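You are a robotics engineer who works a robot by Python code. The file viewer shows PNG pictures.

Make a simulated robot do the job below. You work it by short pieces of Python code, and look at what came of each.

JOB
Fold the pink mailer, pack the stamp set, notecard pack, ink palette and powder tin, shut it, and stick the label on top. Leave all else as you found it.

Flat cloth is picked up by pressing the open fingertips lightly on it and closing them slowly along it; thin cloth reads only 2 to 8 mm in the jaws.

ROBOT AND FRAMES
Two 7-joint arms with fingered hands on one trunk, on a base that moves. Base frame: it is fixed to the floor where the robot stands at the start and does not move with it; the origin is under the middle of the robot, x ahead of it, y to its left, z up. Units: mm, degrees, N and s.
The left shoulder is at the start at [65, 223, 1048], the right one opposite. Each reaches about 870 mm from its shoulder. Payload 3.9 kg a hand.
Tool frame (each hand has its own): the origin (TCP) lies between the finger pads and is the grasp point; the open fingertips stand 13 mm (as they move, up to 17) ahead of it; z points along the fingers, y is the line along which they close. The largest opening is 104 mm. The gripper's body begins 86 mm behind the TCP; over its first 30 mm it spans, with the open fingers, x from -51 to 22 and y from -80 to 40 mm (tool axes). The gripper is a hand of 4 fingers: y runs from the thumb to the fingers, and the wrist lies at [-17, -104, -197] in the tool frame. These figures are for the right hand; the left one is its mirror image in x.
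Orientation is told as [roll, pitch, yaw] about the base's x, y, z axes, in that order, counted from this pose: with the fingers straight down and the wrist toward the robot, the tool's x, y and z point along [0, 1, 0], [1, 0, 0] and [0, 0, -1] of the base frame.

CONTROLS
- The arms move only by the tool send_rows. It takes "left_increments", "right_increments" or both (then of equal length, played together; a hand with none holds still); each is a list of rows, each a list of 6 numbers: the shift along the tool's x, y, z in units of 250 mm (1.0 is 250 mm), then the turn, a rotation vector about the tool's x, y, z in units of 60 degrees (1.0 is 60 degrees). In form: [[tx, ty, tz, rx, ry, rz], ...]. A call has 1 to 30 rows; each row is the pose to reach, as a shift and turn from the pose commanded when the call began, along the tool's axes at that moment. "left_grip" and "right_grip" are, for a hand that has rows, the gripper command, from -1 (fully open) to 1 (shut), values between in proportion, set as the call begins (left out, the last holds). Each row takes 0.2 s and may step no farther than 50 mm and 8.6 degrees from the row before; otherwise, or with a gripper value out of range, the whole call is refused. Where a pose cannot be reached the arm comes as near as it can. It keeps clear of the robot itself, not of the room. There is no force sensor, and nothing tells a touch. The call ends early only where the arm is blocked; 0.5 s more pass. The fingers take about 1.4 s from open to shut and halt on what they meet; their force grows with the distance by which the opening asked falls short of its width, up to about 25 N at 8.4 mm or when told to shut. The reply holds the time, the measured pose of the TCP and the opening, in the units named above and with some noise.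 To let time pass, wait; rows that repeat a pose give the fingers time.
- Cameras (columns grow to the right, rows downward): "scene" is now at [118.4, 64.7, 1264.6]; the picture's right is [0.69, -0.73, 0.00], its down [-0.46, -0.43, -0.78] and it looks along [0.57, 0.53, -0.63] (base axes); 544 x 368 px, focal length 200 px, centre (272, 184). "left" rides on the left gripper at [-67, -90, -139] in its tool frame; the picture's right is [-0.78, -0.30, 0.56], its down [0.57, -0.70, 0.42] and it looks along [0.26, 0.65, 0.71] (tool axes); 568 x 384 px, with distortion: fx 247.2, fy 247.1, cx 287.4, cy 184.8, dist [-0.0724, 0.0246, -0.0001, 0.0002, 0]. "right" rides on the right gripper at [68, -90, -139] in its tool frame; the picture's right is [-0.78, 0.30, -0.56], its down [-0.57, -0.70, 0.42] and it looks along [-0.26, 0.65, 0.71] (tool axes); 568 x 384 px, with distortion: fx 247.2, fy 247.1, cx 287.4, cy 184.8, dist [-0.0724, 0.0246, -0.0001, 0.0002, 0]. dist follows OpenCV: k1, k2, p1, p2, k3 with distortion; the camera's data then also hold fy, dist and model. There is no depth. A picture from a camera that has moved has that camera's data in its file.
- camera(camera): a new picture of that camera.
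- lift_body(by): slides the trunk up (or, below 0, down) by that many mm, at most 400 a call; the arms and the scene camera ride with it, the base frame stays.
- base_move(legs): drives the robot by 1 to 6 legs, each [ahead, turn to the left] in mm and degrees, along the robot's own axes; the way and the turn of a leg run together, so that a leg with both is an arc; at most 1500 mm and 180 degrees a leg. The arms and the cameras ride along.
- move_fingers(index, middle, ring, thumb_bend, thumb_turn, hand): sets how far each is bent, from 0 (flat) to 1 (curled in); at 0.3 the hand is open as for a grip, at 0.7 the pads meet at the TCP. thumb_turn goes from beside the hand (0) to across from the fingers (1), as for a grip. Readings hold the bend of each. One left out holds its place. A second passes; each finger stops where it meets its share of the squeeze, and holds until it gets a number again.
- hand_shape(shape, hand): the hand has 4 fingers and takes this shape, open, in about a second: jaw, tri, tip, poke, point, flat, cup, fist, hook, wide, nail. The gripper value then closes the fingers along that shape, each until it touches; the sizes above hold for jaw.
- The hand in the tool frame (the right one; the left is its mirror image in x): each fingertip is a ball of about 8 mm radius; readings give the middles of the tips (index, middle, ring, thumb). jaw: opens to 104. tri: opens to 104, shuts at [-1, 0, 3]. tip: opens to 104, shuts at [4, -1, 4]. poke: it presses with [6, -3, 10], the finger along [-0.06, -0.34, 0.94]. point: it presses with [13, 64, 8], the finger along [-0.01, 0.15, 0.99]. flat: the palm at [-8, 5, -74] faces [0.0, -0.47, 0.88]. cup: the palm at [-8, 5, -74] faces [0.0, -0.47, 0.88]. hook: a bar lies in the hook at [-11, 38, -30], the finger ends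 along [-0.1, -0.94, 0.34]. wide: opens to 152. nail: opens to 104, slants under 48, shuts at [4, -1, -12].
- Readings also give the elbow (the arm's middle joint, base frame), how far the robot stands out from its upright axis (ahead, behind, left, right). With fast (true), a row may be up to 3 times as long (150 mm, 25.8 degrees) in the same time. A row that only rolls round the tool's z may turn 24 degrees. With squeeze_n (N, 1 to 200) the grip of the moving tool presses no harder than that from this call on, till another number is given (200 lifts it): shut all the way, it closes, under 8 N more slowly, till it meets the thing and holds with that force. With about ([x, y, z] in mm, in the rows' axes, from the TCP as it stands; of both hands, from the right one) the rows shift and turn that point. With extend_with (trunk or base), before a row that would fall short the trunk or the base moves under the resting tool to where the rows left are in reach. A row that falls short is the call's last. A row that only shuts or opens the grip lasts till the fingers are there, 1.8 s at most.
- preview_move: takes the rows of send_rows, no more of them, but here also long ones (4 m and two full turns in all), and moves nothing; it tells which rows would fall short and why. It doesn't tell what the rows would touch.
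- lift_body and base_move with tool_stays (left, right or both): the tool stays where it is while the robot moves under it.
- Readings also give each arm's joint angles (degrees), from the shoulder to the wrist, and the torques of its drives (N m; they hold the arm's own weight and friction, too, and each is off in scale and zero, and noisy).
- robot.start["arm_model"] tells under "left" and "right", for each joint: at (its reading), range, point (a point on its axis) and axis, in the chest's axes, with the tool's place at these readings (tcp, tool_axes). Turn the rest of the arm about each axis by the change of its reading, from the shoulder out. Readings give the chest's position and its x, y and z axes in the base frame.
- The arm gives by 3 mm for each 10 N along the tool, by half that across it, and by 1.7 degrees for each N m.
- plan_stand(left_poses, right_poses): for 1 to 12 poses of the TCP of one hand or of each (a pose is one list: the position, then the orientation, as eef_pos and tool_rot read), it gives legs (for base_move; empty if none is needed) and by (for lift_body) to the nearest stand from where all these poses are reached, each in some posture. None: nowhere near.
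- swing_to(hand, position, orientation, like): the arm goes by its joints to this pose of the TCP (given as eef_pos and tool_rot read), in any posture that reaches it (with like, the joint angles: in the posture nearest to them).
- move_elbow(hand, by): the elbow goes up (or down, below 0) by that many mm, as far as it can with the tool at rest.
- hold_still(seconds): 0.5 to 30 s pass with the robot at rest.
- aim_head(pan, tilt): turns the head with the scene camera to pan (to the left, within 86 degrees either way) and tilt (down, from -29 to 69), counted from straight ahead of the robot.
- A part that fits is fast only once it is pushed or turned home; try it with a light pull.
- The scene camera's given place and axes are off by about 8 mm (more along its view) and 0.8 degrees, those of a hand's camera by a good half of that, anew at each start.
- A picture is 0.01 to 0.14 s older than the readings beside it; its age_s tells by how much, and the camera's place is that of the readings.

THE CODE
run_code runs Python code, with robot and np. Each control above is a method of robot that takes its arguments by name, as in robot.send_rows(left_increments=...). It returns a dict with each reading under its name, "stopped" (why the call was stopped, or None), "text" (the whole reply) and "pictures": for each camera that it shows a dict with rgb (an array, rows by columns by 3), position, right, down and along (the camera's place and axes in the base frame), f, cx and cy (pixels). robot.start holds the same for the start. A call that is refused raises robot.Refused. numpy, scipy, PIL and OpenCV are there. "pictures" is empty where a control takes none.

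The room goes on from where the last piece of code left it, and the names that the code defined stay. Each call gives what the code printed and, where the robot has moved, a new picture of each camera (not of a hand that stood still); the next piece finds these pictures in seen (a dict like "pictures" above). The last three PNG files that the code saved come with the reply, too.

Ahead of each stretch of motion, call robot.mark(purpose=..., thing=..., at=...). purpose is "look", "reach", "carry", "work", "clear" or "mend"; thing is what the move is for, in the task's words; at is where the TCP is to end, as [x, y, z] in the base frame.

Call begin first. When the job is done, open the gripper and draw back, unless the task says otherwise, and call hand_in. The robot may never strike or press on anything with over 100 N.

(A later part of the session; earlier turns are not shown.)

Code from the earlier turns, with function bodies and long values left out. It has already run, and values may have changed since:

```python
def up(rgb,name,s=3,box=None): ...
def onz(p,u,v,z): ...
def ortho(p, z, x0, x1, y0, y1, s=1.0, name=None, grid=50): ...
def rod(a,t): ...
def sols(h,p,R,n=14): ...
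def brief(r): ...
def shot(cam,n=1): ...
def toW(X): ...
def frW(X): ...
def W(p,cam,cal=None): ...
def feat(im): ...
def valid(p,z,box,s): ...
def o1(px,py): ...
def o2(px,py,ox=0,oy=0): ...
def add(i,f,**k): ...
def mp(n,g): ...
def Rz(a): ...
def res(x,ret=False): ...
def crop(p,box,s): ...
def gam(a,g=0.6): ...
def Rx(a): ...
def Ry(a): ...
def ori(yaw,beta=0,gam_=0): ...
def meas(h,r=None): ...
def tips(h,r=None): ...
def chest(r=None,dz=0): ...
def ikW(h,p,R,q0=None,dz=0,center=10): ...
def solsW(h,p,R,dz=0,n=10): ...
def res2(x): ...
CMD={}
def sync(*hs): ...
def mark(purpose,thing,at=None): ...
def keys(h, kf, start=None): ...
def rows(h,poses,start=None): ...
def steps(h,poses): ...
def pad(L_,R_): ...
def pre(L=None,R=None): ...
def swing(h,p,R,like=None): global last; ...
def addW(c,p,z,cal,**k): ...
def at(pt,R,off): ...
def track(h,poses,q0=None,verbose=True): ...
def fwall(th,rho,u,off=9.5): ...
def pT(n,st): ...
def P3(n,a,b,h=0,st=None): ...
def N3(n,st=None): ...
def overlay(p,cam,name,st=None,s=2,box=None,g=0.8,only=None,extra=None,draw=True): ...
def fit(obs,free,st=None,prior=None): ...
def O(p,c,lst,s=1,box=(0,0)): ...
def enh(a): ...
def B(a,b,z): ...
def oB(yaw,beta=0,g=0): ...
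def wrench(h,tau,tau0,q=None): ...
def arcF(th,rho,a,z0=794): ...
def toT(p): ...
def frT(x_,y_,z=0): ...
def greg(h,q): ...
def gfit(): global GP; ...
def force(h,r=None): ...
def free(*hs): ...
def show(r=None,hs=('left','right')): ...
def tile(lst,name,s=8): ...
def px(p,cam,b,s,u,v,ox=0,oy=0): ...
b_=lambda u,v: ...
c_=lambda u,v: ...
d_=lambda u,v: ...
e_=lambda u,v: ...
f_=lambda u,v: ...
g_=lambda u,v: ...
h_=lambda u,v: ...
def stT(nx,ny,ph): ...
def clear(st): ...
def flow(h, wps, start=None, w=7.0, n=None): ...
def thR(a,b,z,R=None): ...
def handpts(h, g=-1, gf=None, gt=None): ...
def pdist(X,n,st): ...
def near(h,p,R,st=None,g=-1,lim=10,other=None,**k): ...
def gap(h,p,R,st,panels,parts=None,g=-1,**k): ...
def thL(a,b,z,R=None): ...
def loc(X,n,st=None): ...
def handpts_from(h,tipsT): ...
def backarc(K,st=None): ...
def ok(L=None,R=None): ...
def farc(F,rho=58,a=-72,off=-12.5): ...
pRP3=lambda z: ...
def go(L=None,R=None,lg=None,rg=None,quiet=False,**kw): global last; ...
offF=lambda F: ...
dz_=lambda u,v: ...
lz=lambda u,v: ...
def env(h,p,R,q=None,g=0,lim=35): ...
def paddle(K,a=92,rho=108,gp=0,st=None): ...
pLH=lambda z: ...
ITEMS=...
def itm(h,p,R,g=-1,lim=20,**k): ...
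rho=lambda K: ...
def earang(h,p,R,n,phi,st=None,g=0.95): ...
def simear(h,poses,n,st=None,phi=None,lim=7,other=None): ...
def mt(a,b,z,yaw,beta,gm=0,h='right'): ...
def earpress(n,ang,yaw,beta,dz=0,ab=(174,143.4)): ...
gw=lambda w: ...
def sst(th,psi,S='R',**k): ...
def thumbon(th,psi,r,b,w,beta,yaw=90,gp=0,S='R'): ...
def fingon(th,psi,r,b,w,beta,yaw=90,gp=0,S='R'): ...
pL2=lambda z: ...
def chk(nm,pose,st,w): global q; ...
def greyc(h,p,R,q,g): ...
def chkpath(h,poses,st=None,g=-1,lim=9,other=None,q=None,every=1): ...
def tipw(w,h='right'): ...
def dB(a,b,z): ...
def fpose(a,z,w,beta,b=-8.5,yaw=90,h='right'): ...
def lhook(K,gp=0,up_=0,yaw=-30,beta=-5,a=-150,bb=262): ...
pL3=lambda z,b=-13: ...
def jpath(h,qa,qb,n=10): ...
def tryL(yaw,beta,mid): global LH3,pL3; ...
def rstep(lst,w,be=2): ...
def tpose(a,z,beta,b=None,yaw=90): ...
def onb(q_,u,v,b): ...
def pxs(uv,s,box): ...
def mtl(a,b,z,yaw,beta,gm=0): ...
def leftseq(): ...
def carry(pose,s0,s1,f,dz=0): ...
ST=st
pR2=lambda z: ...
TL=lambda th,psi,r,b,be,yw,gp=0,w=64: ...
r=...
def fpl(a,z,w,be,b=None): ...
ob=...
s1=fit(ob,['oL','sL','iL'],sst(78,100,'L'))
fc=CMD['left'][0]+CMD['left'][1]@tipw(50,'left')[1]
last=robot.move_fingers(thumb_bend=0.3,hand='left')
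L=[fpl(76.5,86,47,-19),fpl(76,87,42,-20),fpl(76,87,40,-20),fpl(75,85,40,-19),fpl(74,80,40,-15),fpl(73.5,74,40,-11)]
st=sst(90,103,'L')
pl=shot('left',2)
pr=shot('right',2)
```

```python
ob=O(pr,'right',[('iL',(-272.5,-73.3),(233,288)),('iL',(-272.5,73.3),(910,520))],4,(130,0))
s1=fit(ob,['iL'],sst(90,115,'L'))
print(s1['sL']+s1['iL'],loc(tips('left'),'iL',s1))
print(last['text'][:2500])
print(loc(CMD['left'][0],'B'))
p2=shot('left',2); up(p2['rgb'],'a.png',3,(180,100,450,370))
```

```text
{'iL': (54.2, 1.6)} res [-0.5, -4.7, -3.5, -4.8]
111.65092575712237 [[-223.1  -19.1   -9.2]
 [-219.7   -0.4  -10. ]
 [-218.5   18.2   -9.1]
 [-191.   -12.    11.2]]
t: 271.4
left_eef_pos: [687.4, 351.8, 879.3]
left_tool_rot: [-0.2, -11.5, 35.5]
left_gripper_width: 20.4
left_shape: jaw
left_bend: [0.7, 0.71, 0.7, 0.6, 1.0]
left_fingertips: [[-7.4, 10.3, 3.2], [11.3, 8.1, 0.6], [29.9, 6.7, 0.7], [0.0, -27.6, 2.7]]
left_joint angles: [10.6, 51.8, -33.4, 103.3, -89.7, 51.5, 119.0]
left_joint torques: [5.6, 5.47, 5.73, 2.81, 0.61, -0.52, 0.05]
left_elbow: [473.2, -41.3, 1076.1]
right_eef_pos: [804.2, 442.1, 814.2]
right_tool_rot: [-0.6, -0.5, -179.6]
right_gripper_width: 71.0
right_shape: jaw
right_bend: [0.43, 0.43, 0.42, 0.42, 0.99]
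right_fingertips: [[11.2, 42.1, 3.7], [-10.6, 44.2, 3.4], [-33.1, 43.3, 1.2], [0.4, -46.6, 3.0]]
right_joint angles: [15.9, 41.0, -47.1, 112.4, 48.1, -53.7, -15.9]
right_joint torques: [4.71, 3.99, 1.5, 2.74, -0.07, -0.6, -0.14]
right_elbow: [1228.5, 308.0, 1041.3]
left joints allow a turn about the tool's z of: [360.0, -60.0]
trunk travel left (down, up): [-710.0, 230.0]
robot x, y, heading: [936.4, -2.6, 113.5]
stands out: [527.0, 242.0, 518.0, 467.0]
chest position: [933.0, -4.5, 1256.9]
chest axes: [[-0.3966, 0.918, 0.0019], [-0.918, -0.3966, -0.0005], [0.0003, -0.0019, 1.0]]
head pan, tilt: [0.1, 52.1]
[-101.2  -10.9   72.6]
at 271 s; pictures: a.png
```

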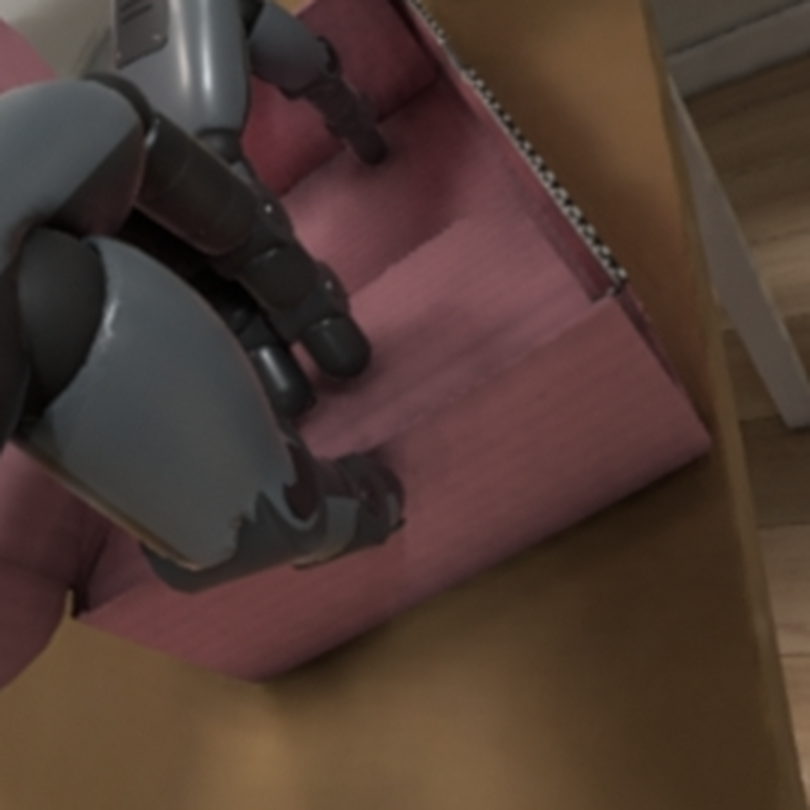

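```python
L=[fpl(75,71,38,-8),fpl(76.5,67,36,-5),fpl(77,62,35,-2)]
print([loc(p+R@tipw(35,'left')[0],'B').tolist() for p,R in L])
go(L=L,lg=gw(35)); print(loc(tips('left'),'B').tolist(),last['left_fingertips'],force('right'))
st=sst(90,125,'L')
pl=shot('left',2); pr=shot('right',2)
overlay(pl,'left','l.png',st=st,s=3,box=(180,100,450,370)); overlay(pr,'right','r.png',st=st,s=4,box=(130,0,430,180),g=.6)
```

```text
[[-127.1, -11.0, 64.5], [-127.9, -11.0, 63.4], [-128.0, -11.0, 61.1]]
t 272.5 stopped: None
  left [-66.7 -66.4 871.3] err [ 2.1 -1.2  3.3] [-0.  -0.5  0.3] w 36.4 q [17, 52, -38, 104, -99, 56, 130] F [ 0.6 -0.7 -6.2]
[[-75.4, -21.1, 65.4], [-69.8, -1.8, 65.7], [-75.8, 19.8, 68.3], [-126.9, -13.0, 63.7]] [[-8.7, 24.7, 4.0], [10.6, 30.4, 3.9], [32.2, 24.6, 1.0], [-0.3, -26.8, 3.4]] [ -0.8  -0.6 -17. ]
at 272 s; pictures: scene, left, l.png, r.png
```

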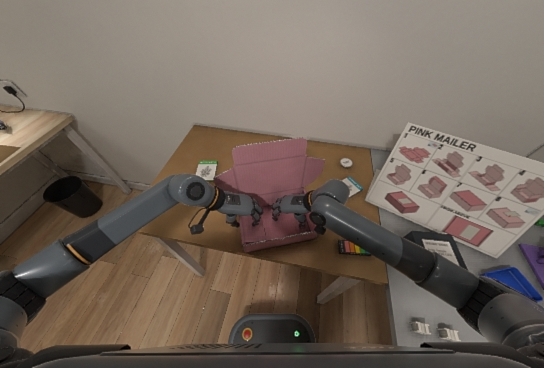

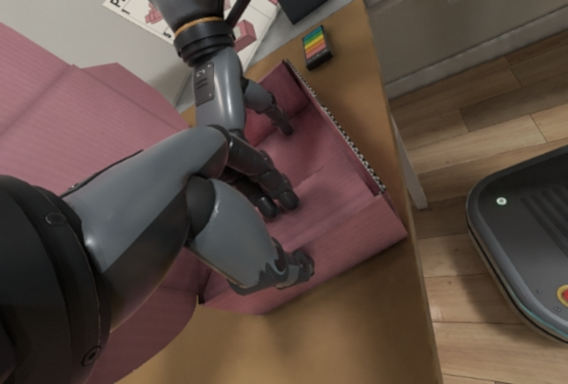

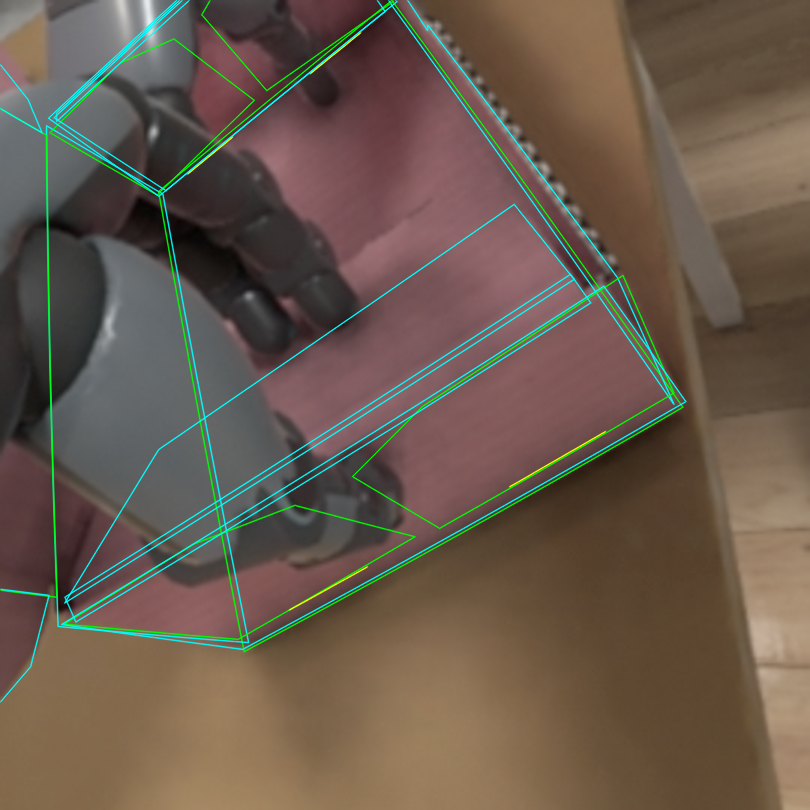

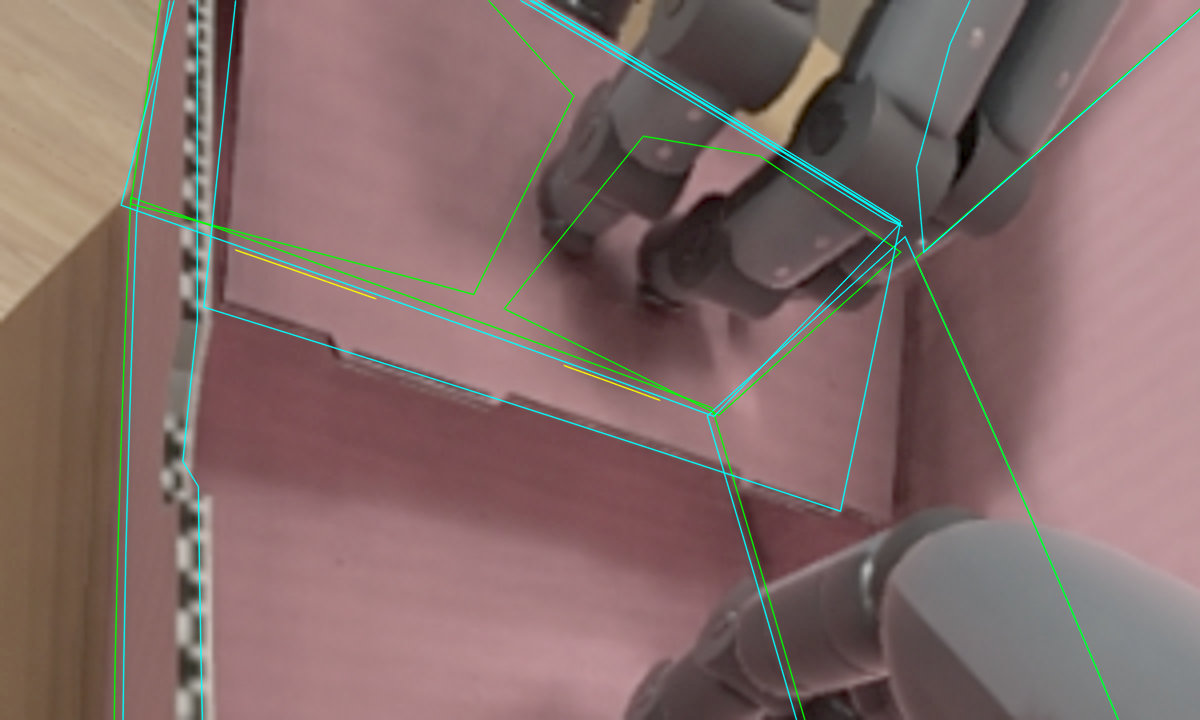

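```python
L=[fpl(83,57,28,0),fpl(84.5,50,27,2),fpl(85,43,27,2),fpl(85,37,27,2)]
print([loc(p+R@tipw(27,'left')[0],'B').tolist() for p,R in L])
go(L=L,lg=gw(27)); print(loc(tips('left'),'B').tolist(),last['left_fingertips'],force('right'))
st=sst(90,150,'L')
pl=shot('left',2); pr=shot('right',3)
overlay(pl,'left','l.png',st=st,s=3,box=(180,100,450,370)); overlay(pr,'right','r.png',st=st,s=5,box=(150,0,390,150),g=.6)
```

```text
[[-126.5, -11.2, 57.9], [-127.4, -11.2, 52.4], [-127.9, -11.2, 45.4], [-127.9, -11.2, 39.4]]
t 273.8 stopped: None
  left [-71.  -67.8 846.3] err [ 1.4 -1.6  1.7] [-0.2 -0.2  0.4] w 28.6 q [19, 51, -41, 102, -104, 56, 133] F [ 2.5  0.7 -5.5]
[[-87.9, -21.2, 40.5], [-83.1, -1.8, 38.9], [-88.4, 17.6, 42.1], [-127.2, -13.2, 41.9]] [[-8.3, 16.9, 2.3], [11.1, 21.9, 3.7], [30.5, 16.6, 0.6], [0.0, -22.4, 2.1]] [ -1.1  -1.2 -16.6]
at 274 s; pictures: scene, left, l.png, r.png
```

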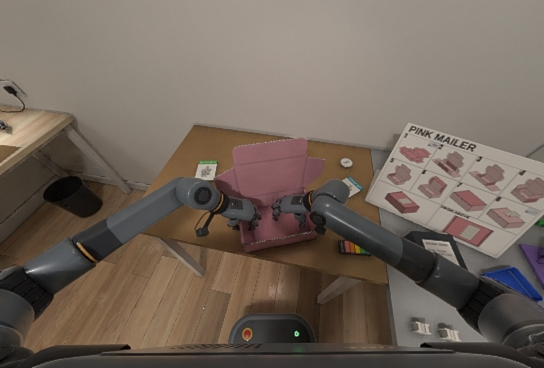

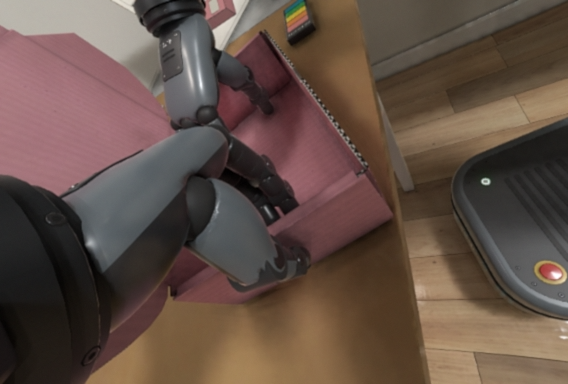

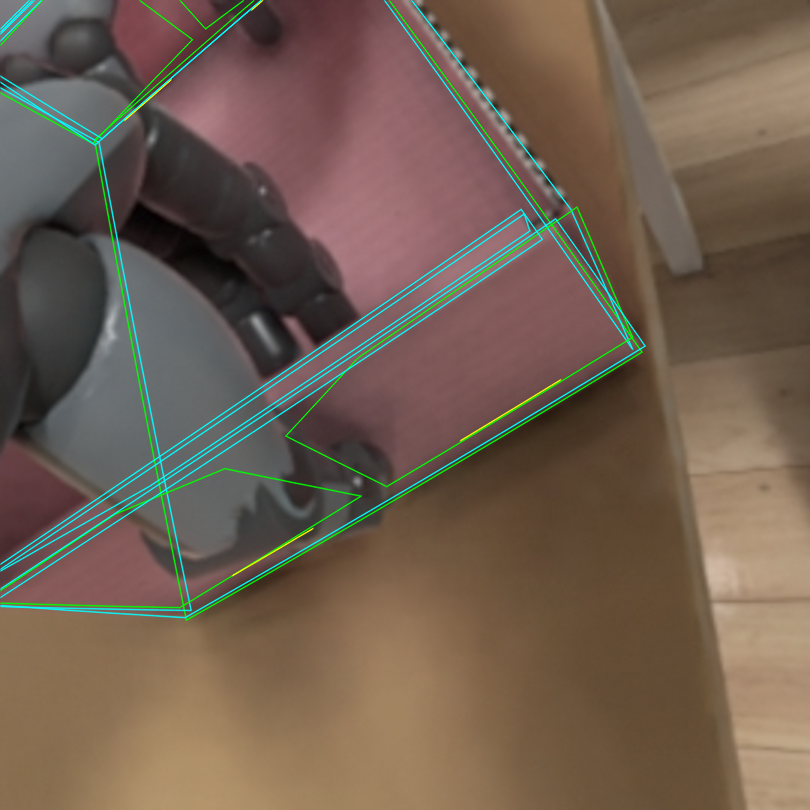

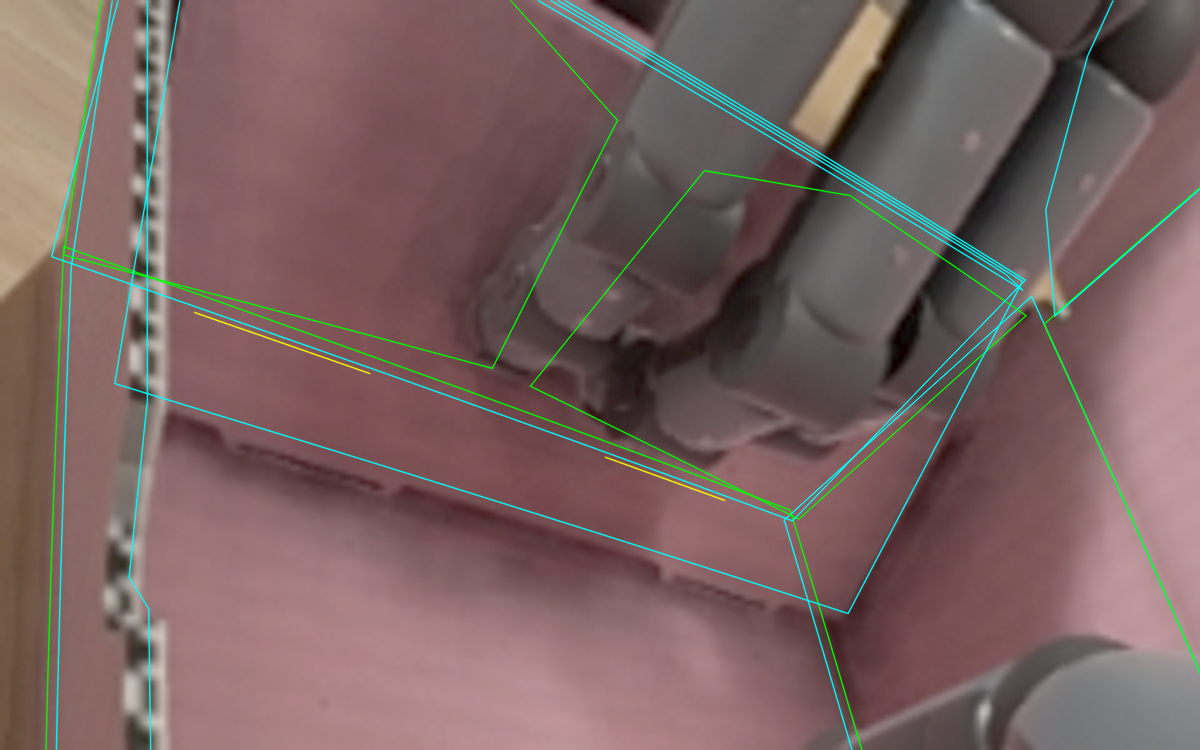

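```python
bT=loc(CMD['left'][0],'B')[1]; print(loc(CMD['left'][0],'B'))
def tpl(a,z,be): return tpose(-a,z,be,b=bT,yaw=-90)
L=[tpl(109.5,38.5,2),tpl(111,38,1),tpl(111.5,39.5,-3),tpl(112,41,-8),tpl(112.5,41.5,-12),tpl(113,42,-16),tpl(114,42,-19),tpl(115.5,42,-22)]
if ok(L=L):
    mark('work','press the left inner wall out against the ears',L[-1][0])
    go(L=L,lg=1.0); print(loc(tips('left'),'B').tolist(),last['left_fingertips'],force('right'))
    st=sst(90,178,'L')
    pl=shot('left',2); pr=shot('right',3)
    overlay(pl,'left','l.png',st=st,s=3,box=(180,100,450,370)); overlay(pr,'right','r.png',st=st,s=5,box=(150,0,390,150),g=.6,draw=False)
```

```text
[-105.9  -11.2   41.6]
steps {'left': (np.float64(4.8), np.float64(5.0))} 8
every row is in reach
left fingertips at the last pose, as now bent (base frame): [[695.0, 347.0, 849.0], [687.0, 364.0, 850.0], [672.0, 378.0, 851.0], [662.0, 333.0, 835.0]]
t 276.1 stopped: None
  left [-80.4 -69.2 844.3] err [ 1.5 -1.3 -0.7] [-0.2  0.3 -0.2] w 19.3 q [2, 47, -30, 96, -76, 50, 96] F [-0.5 -0.2 -0. ]
[[-98.2, -20.2, 43.8], [-97.3, -1.6, 45.3], [-98.6, 17.8, 46.8], [-126.1, -12.3, 36.2]] [[-7.4, 15.9, 3.7], [11.1, 17.3, 2.5], [30.5, 16.6, 0.6], [0.4, -12.9, 0.4]] [ -0.9  -0.1 -17.5]
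at 277 s; pictures: scene, left, l.png, r.png
```

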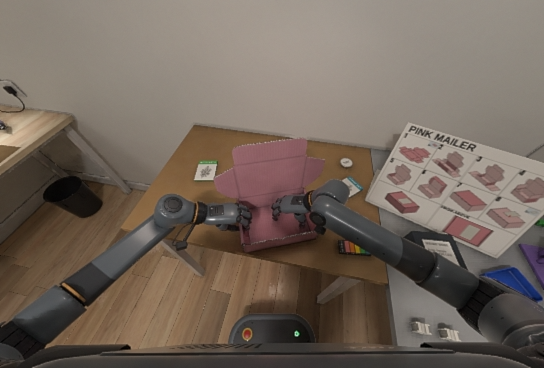

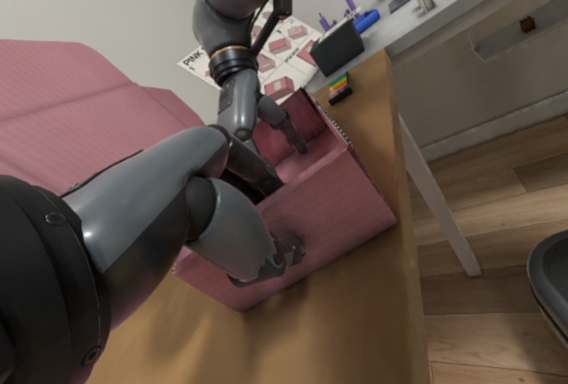

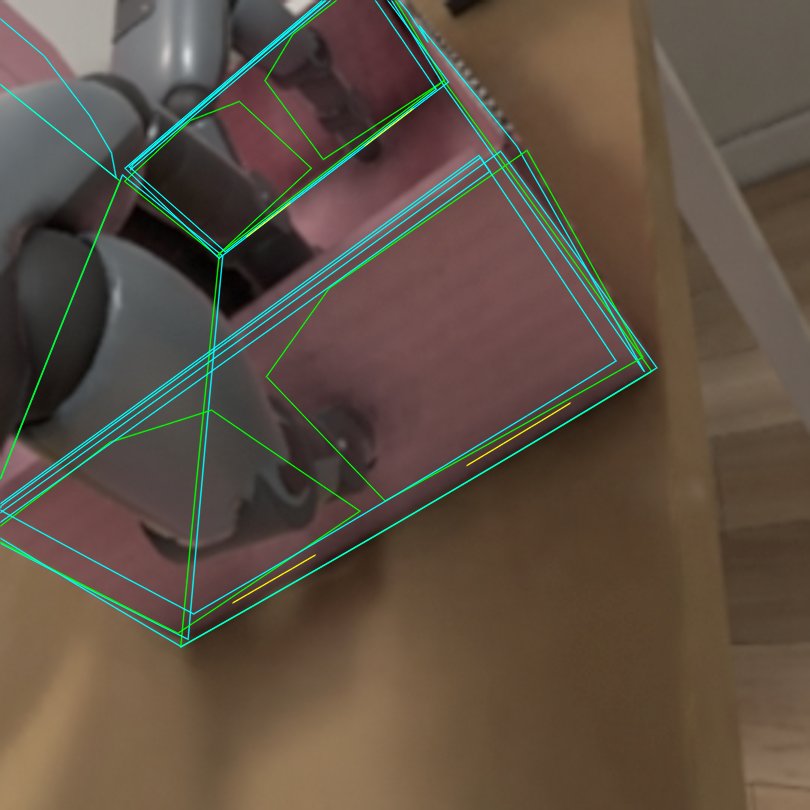

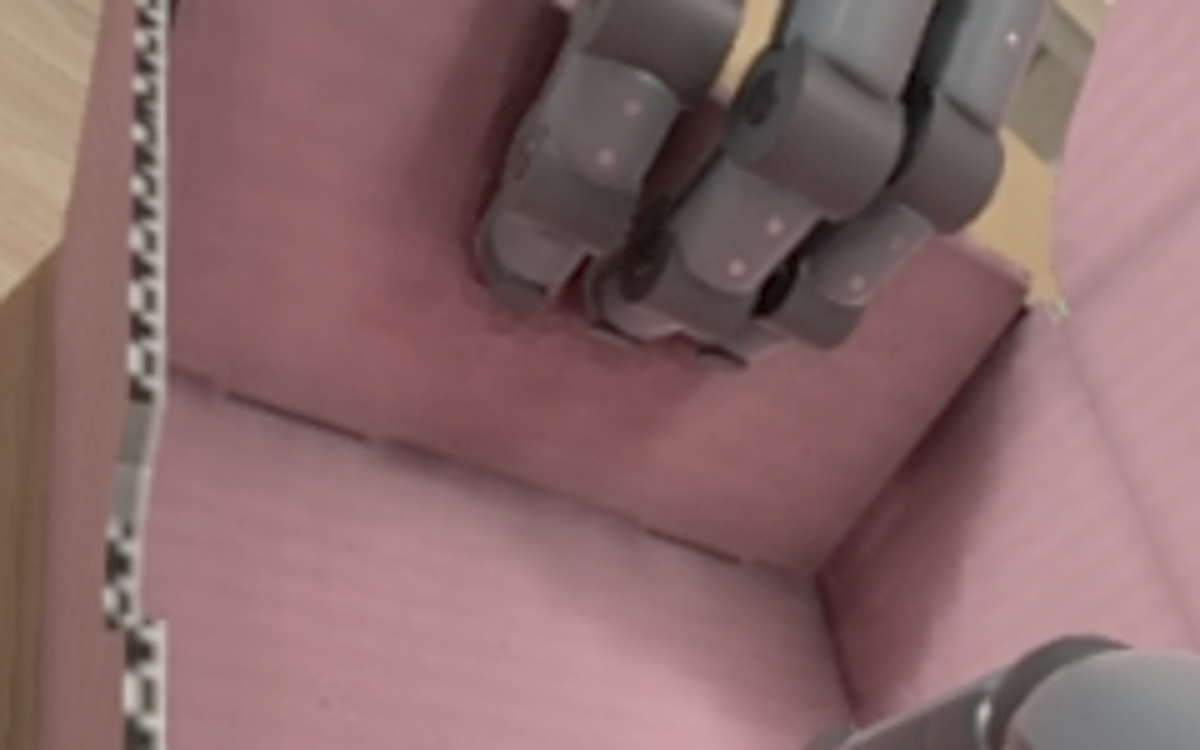

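```python
q=W(pr,'right')
for uv in [(170,368),(228,395),(368,439),(648,529),(740,559),(818,574)]:
    u_=(150+(uv[0]+.5)/5-.5,(uv[1]+.5)/5-.5)
    print(uv,loc(onz(q,u_,803),'B'),loc(onz(q,u_,806),'B'))
pr=shot('right',6)
overlay(pr,'right','r.png',st=sst(90,180,'L'),s=8,box=(175,40,335,130),g=.6,only=['B'])
overlay(pr,'right','r2.png',st=sst(90,180,'L'),s=8,box=(270,20,400,130),g=.6,draw=False)
pl=shot('left',4); overlay(pl,'left','l.png',st=st,s=8,box=(270,110,400,240),g=.6,draw=False)
```

```text
Traceback (most recent call last):
  File "code163", line 4, in <module>
    print(uv,loc(onz(q,u_,803),'B'),loc(onz(q,u_,806),'B'))
                 ~~~^^^^^^^^^^
TypeError: onz() missing 1 required positional argument: 'z'
at 277 s; pictures: none, as the robot has not moved
```

```python
for uv in [(170,368),(228,395),(368,439),(648,529),(740,559),(818,574)]:
    u_=(150+(uv[0]+.5)/5-.5,(uv[1]+.5)/5-.5)
    print(uv,loc(onz(q,*u_,803),'B'),loc(onz(q,*u_,806),'B'))
pr=shot('right',6)
overlay(pr,'right','r.png',st=sst(90,180,'L'),s=8,box=(175,40,335,130),g=.6,only=['B'])
overlay(pr,'right','r2.png',st=sst(90,180,'L'),s=8,box=(270,20,400,130),g=.6,draw=False)
pl=shot('left',4); overlay(pl,'left','l.png',st=st,s=8,box=(270,110,400,240),g=.6,draw=False)
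```

```text
(170, 368) [-99.4 -62.1   0. ] [-95.9 -62.9   3. ]
(228, 395) [-97.4 -52.6   0. ] [-93.9 -53.6   3. ]
(368, 439) [-97.5 -27.7   0. ] [-94.  -29.3   3. ]
(648, 529) [-97.7  33.3   0. ] [-94.2  30.6   3. ]
(740, 559) [-97.8  57.8   0. ] [-94.3  54.6   3. ]
(818, 574) [-101.5   82.     0. ] [-97.9  78.3   3. ]
at 279 s; pictures: r.png, r2.png, l.png
```

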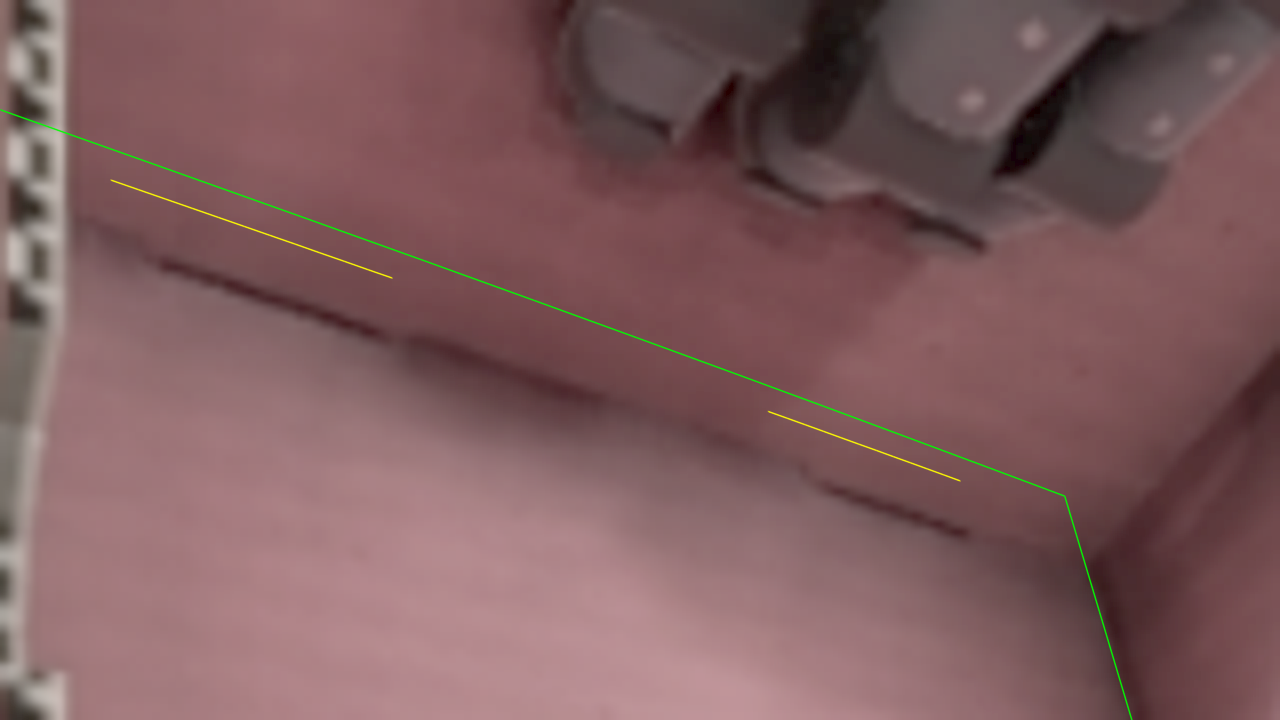

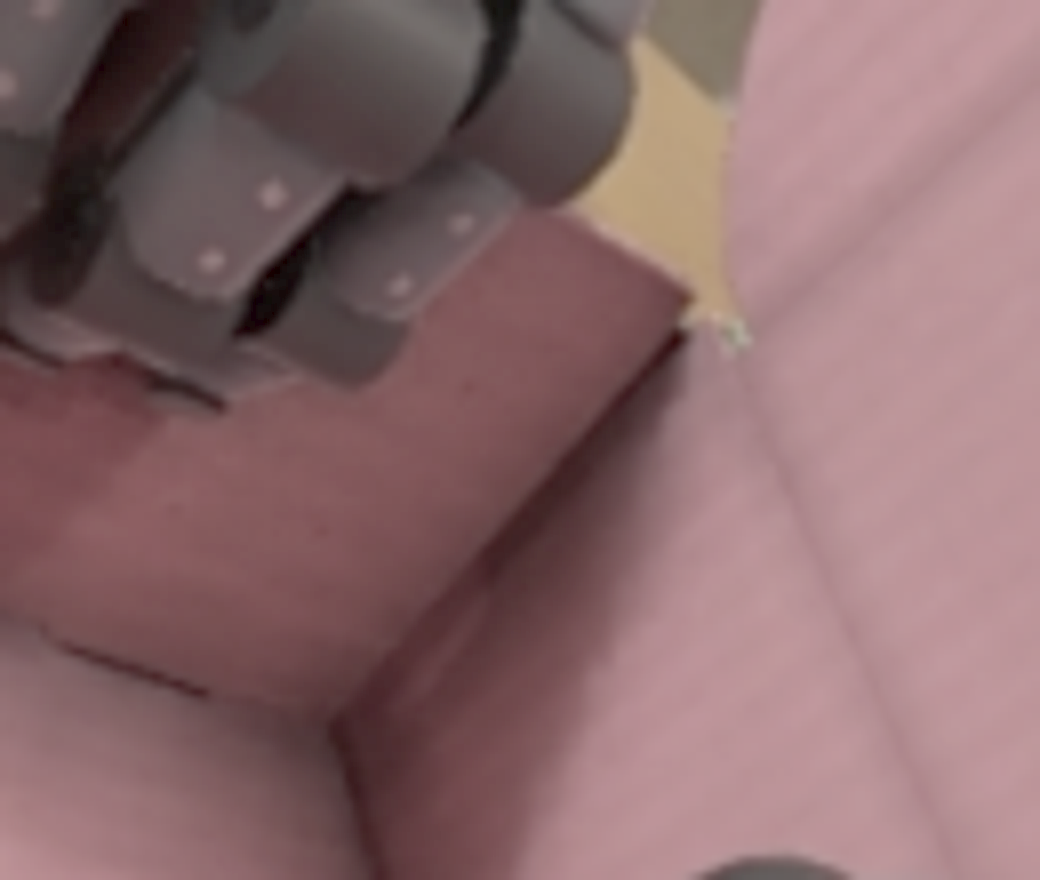

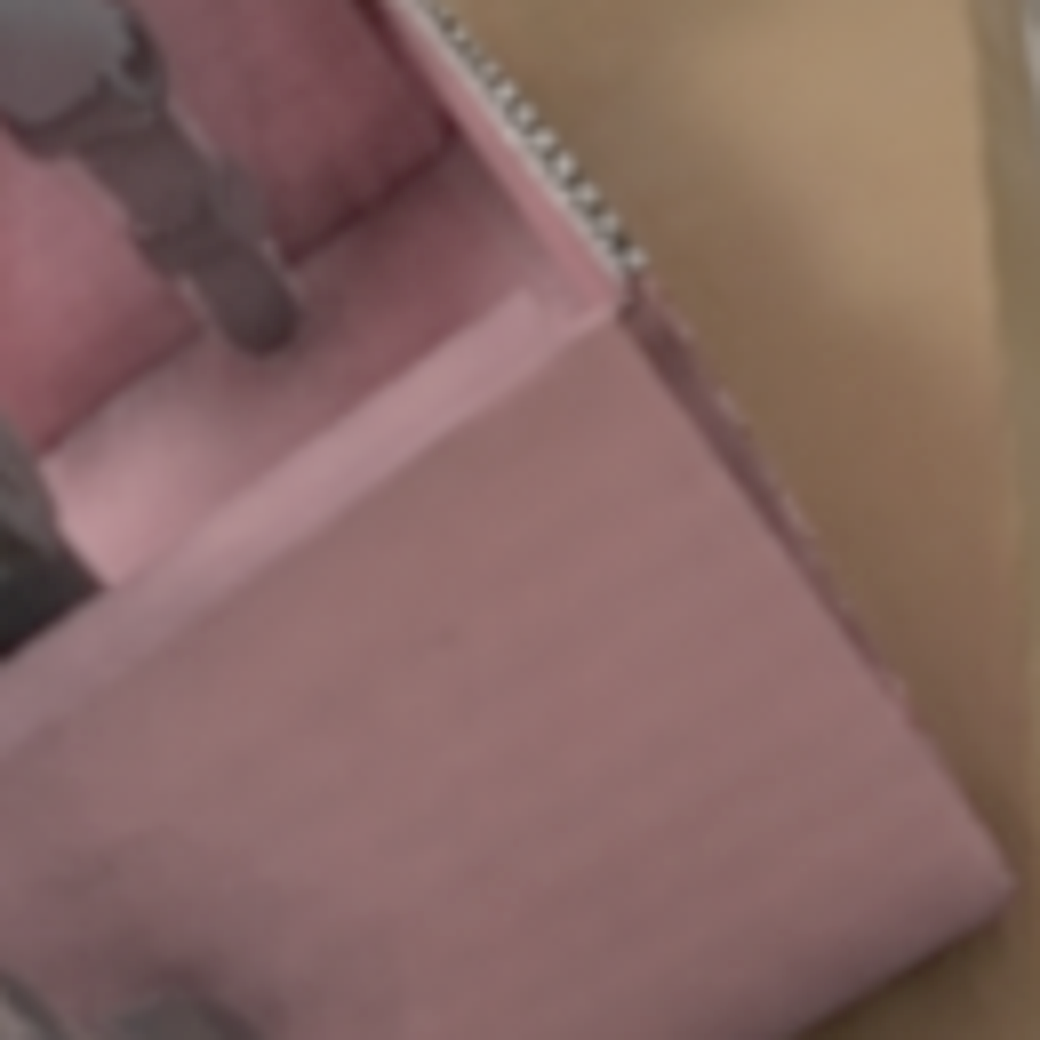

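```python
L=[tpl(115.5,42.5,-26),tpl(115.5,43,-30),tpl(115.5,43,-33)]
chkpath('left',L,st=sst(90,175,'L'),g=gw(12),lim=8,other=(*meas('right'),-0.4))
if ok(L=L):
    go(L=L); print(loc(tips('left'),'B').tolist(),last['left_fingertips'],force('right'))
    pr=shot('right',3)
    overlay(pr,'right','r.png',st=sst(90,180,'L'),s=5,box=(150,0,390,150),g=.6,only=['B'])
```

```text
0 [-116  -11   42] [0, 45, -28, 94, -71, 51, 90] th/eFL-:-2 rng/eKL+:7 rng/oL+:8 th/oL-:-2 idx/sL+:4 mid/sL+:4 rng/sL+:3 idx/iL-:-0 mid/iL-:-0 rng/iL-:-1   
1 [-116  -11   43] [-2, 43, -27, 92, -68, 53, 84] idx/eFL+:8 th/eFL-:-3 rng/eKL+:5 idx/oL+:7 mid/oL+:7 rng/oL+:6 th/oL-:-3 idx/sL+:2 idxP/sL-:8 mid/sL+:2 midP/sL-:8 rng/sL-:0 idx/iL-:-0 idxP/iL-:8 mid/iL-:-0 midP/iL-:8 rng/iL-:-2 th/iL+:8   
2 [-116  -11   43] [-3, 41, -26, 91, -65, 55, 81] idx/eFL+:7 th/eFL-:-3 rng/eKL+:4 idx/oL+:6 mid/oL+:6 rng/oL+:4 th/oL-:-3 idx/sL+:0 idxP/sL-:7 mid/sL+:0 midP/sL-:7 rng/sL-:-1 idx/iL-:-1 idxP/iL-:7 mid/iL-:-1 midP/iL-:7 rng/iL-:-2 th/iL+:7   
steps {'left': (np.float64(0.5), np.float64(4.0))} 3
every row is in reach
left fingertips at the last pose, as now bent (base frame): [[691.0, 344.0, 850.0], [681.0, 360.0, 853.0], [668.0, 376.0, 854.0], [669.0, 338.0, 839.0]]
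t 279.6 stopped: None
  left [-80.8 -69.8 846.1] err [ 1.1 -1.9  0.1] [-0.1  0.9  0.2] w 14.2 q [-3, 41, -26, 91, -66, 54, 82] F [1.7 0.1 0.8]
[[-104.0, -21.1, 45.6], [-103.4, -2.6, 48.7], [-104.8, 17.4, 51.2], [-125.1, -13.3, 36.3]] [[-7.9, 10.4, 3.6], [10.6, 12.6, 1.3], [30.6, 12.8, -1.5], [-0.1, -12.4, 0.3]] [ -1.6   0.5 -18.4]
at 280 s; pictures: scene, left, r.png
```

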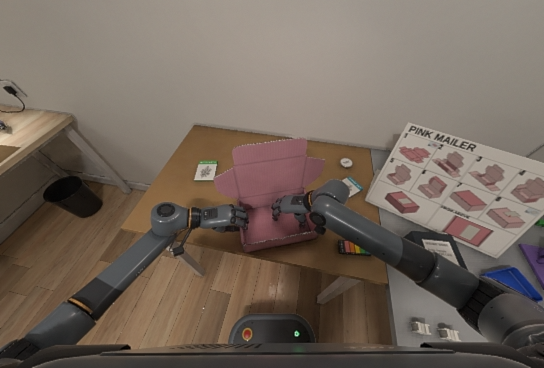

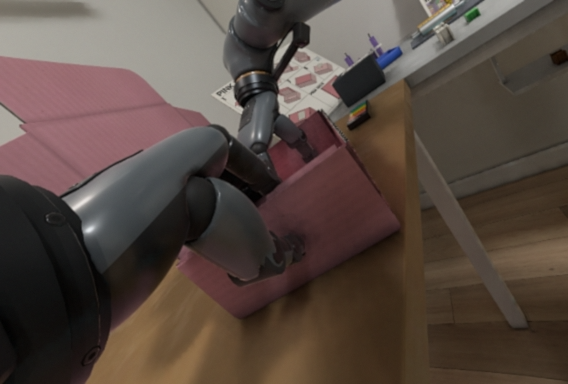

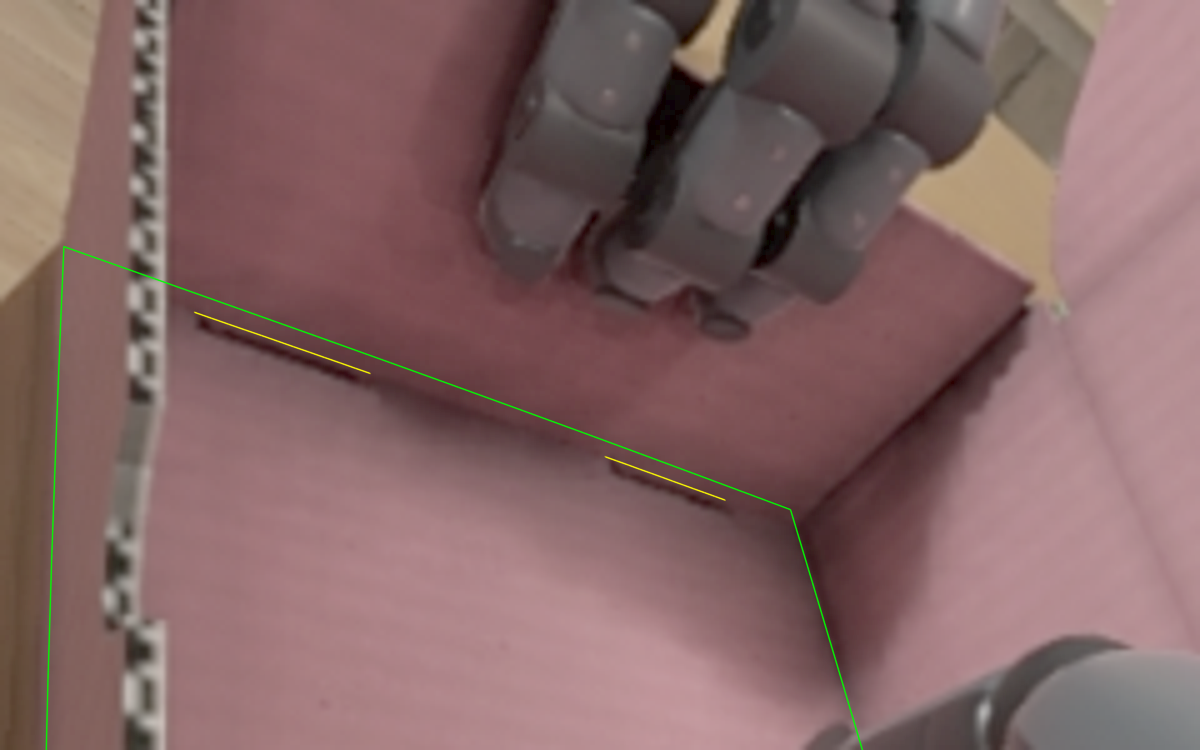

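```python
pr0=pr
L=[tpl(115.5,42.5,-26),tpl(115.5,41.5,-19),tpl(115.5,39.5,-12),tpl(115.5,37,-5),tpl(115.5,35,1),tpl(115.5,34,4)]
if ok(L=L):
    mark('work','press the left inner wall home',L[-1][0])
    go(L=L); print(loc(tips('left'),'B').tolist(),last['left_fingertips'],force('right'))
    print([k for k in last if k not in robot.start])
    pr=shot('right',5)
    overlay(pr,'right','r.png',st=sst(90,180,'L'),s=5,box=(150,0,390,150),g=.6,draw=False)
    pl=shot('left',4); overlay(pl,'left','l.png',st=sst(90,180,'L'),s=4,box=(170,80,430,340),g=.6,draw=False)
```

```text
steps {'left': (np.float64(2.5), np.float64(7.0))} 6
every row is in reach
left fingertips at the last pose, as now bent (base frame): [[690.0, 344.0, 833.0], [680.0, 360.0, 834.0], [670.0, 377.0, 837.0], [667.0, 337.0, 837.0]]
t 281.3 stopped: None
  left [-77.9 -68.9 843.3] err [ 4.  -1.   6.3] [ 0.1 -0.4  0.4] w 12.4 q [21, 53, -44, 102, -103, 55, 134] F [  3.7   1.9 -15. ]
[[-104.7, -20.4, 37.7], [-103.4, -1.9, 39.5], [-102.3, 17.0, 43.1], [-124.7, -12.9, 38.4]] [[-7.5, 7.2, 2.2], [11.0, 8.5, 0.3], [29.8, 9.5, -3.4], [0.1, -12.8, 2.7]] [ -1.3  -1.9 -16.4]
["left joints allow a turn about the tool's z of"]
at 281 s; pictures: scene, left, r.png, l.png
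```

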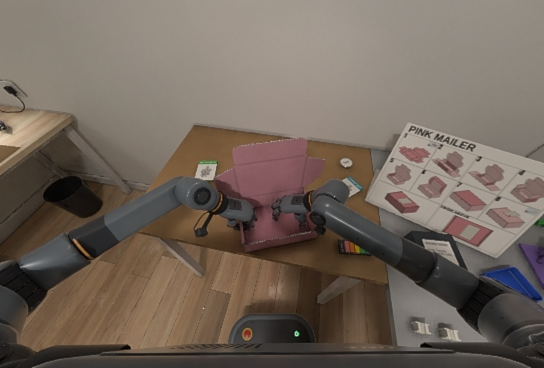

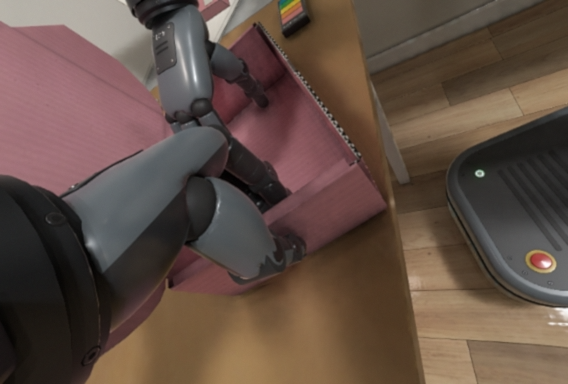

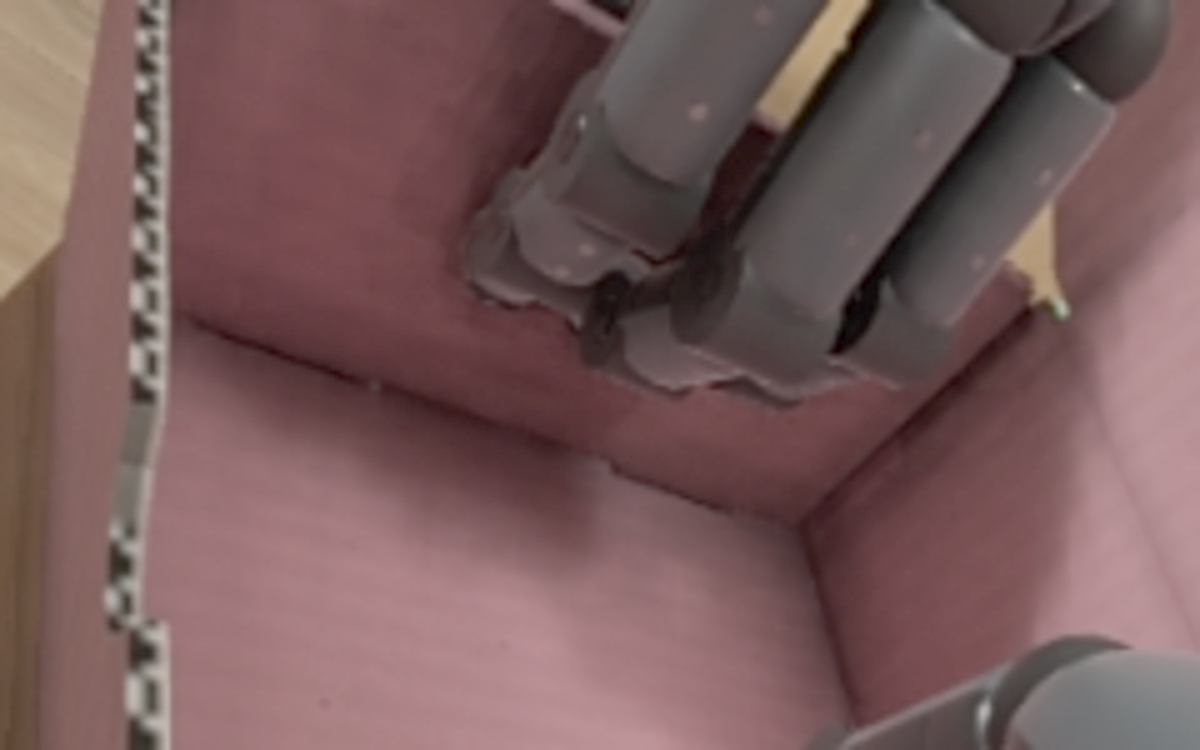

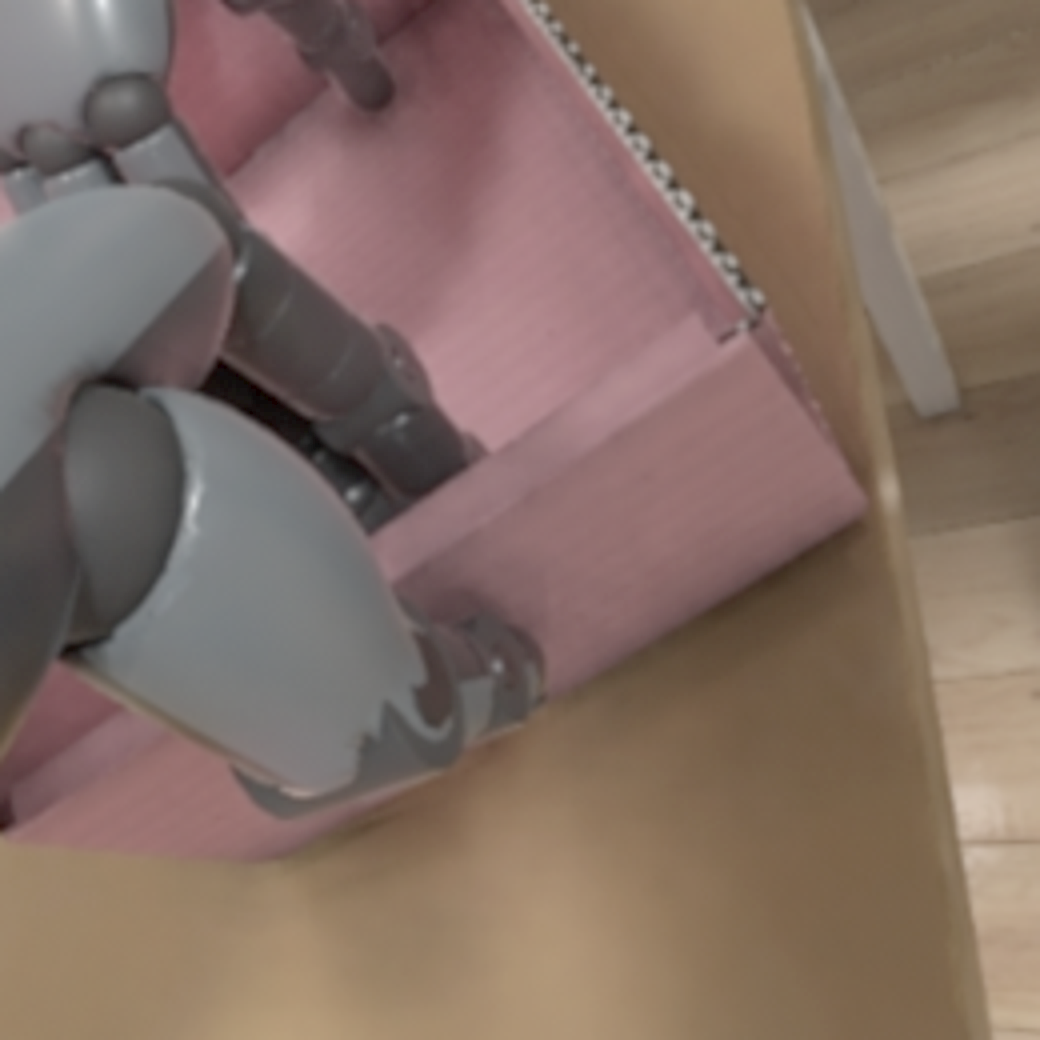

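```python
ST.update(oL=90,sL=90,iL=90,eFL=90,eKL=90)
print(ITEMS)
ps=shot('scene',8); q=W(ps,'scene')
ortho(q,812,-450,600,-350,400,1.1,'a.png')
ortho(q,0,-600,700,-700,300,0.9,'b.png',grid=100)
print(q['position'])
```

```text
{'stamp': (array([[262., 115.],
       [301.,  53.],
       [385., 102.],
       [345., 168.]]), 810), 'note': (array([[-295.,  162.],
       [-214.,  162.],
       [-214.,  272.],
       [-295.,  272.]]), 812), 'pal': (array([[ 228., -106.],
       [ 223., -153.],
       [ 323., -160.],
       [ 329., -114.]]), 814), 'tin': (array([[376.  , 246.  ],
       [368.39, 264.38],
       [350.02, 272.  ],
       [331.64, 264.41],
       [324.  , 246.04],
       [331.58, 227.65],
       [349.94, 220.  ],
       [368.33, 227.56]]), 815), 'white': (array([[ 360., -330.],
       [ 470., -330.],
       [ 470., -400.],
       [ 360., -400.]]), 830)}
[   6.43 -358.33 1452.05]
at 281 s; pictures: a.png, b.png
```

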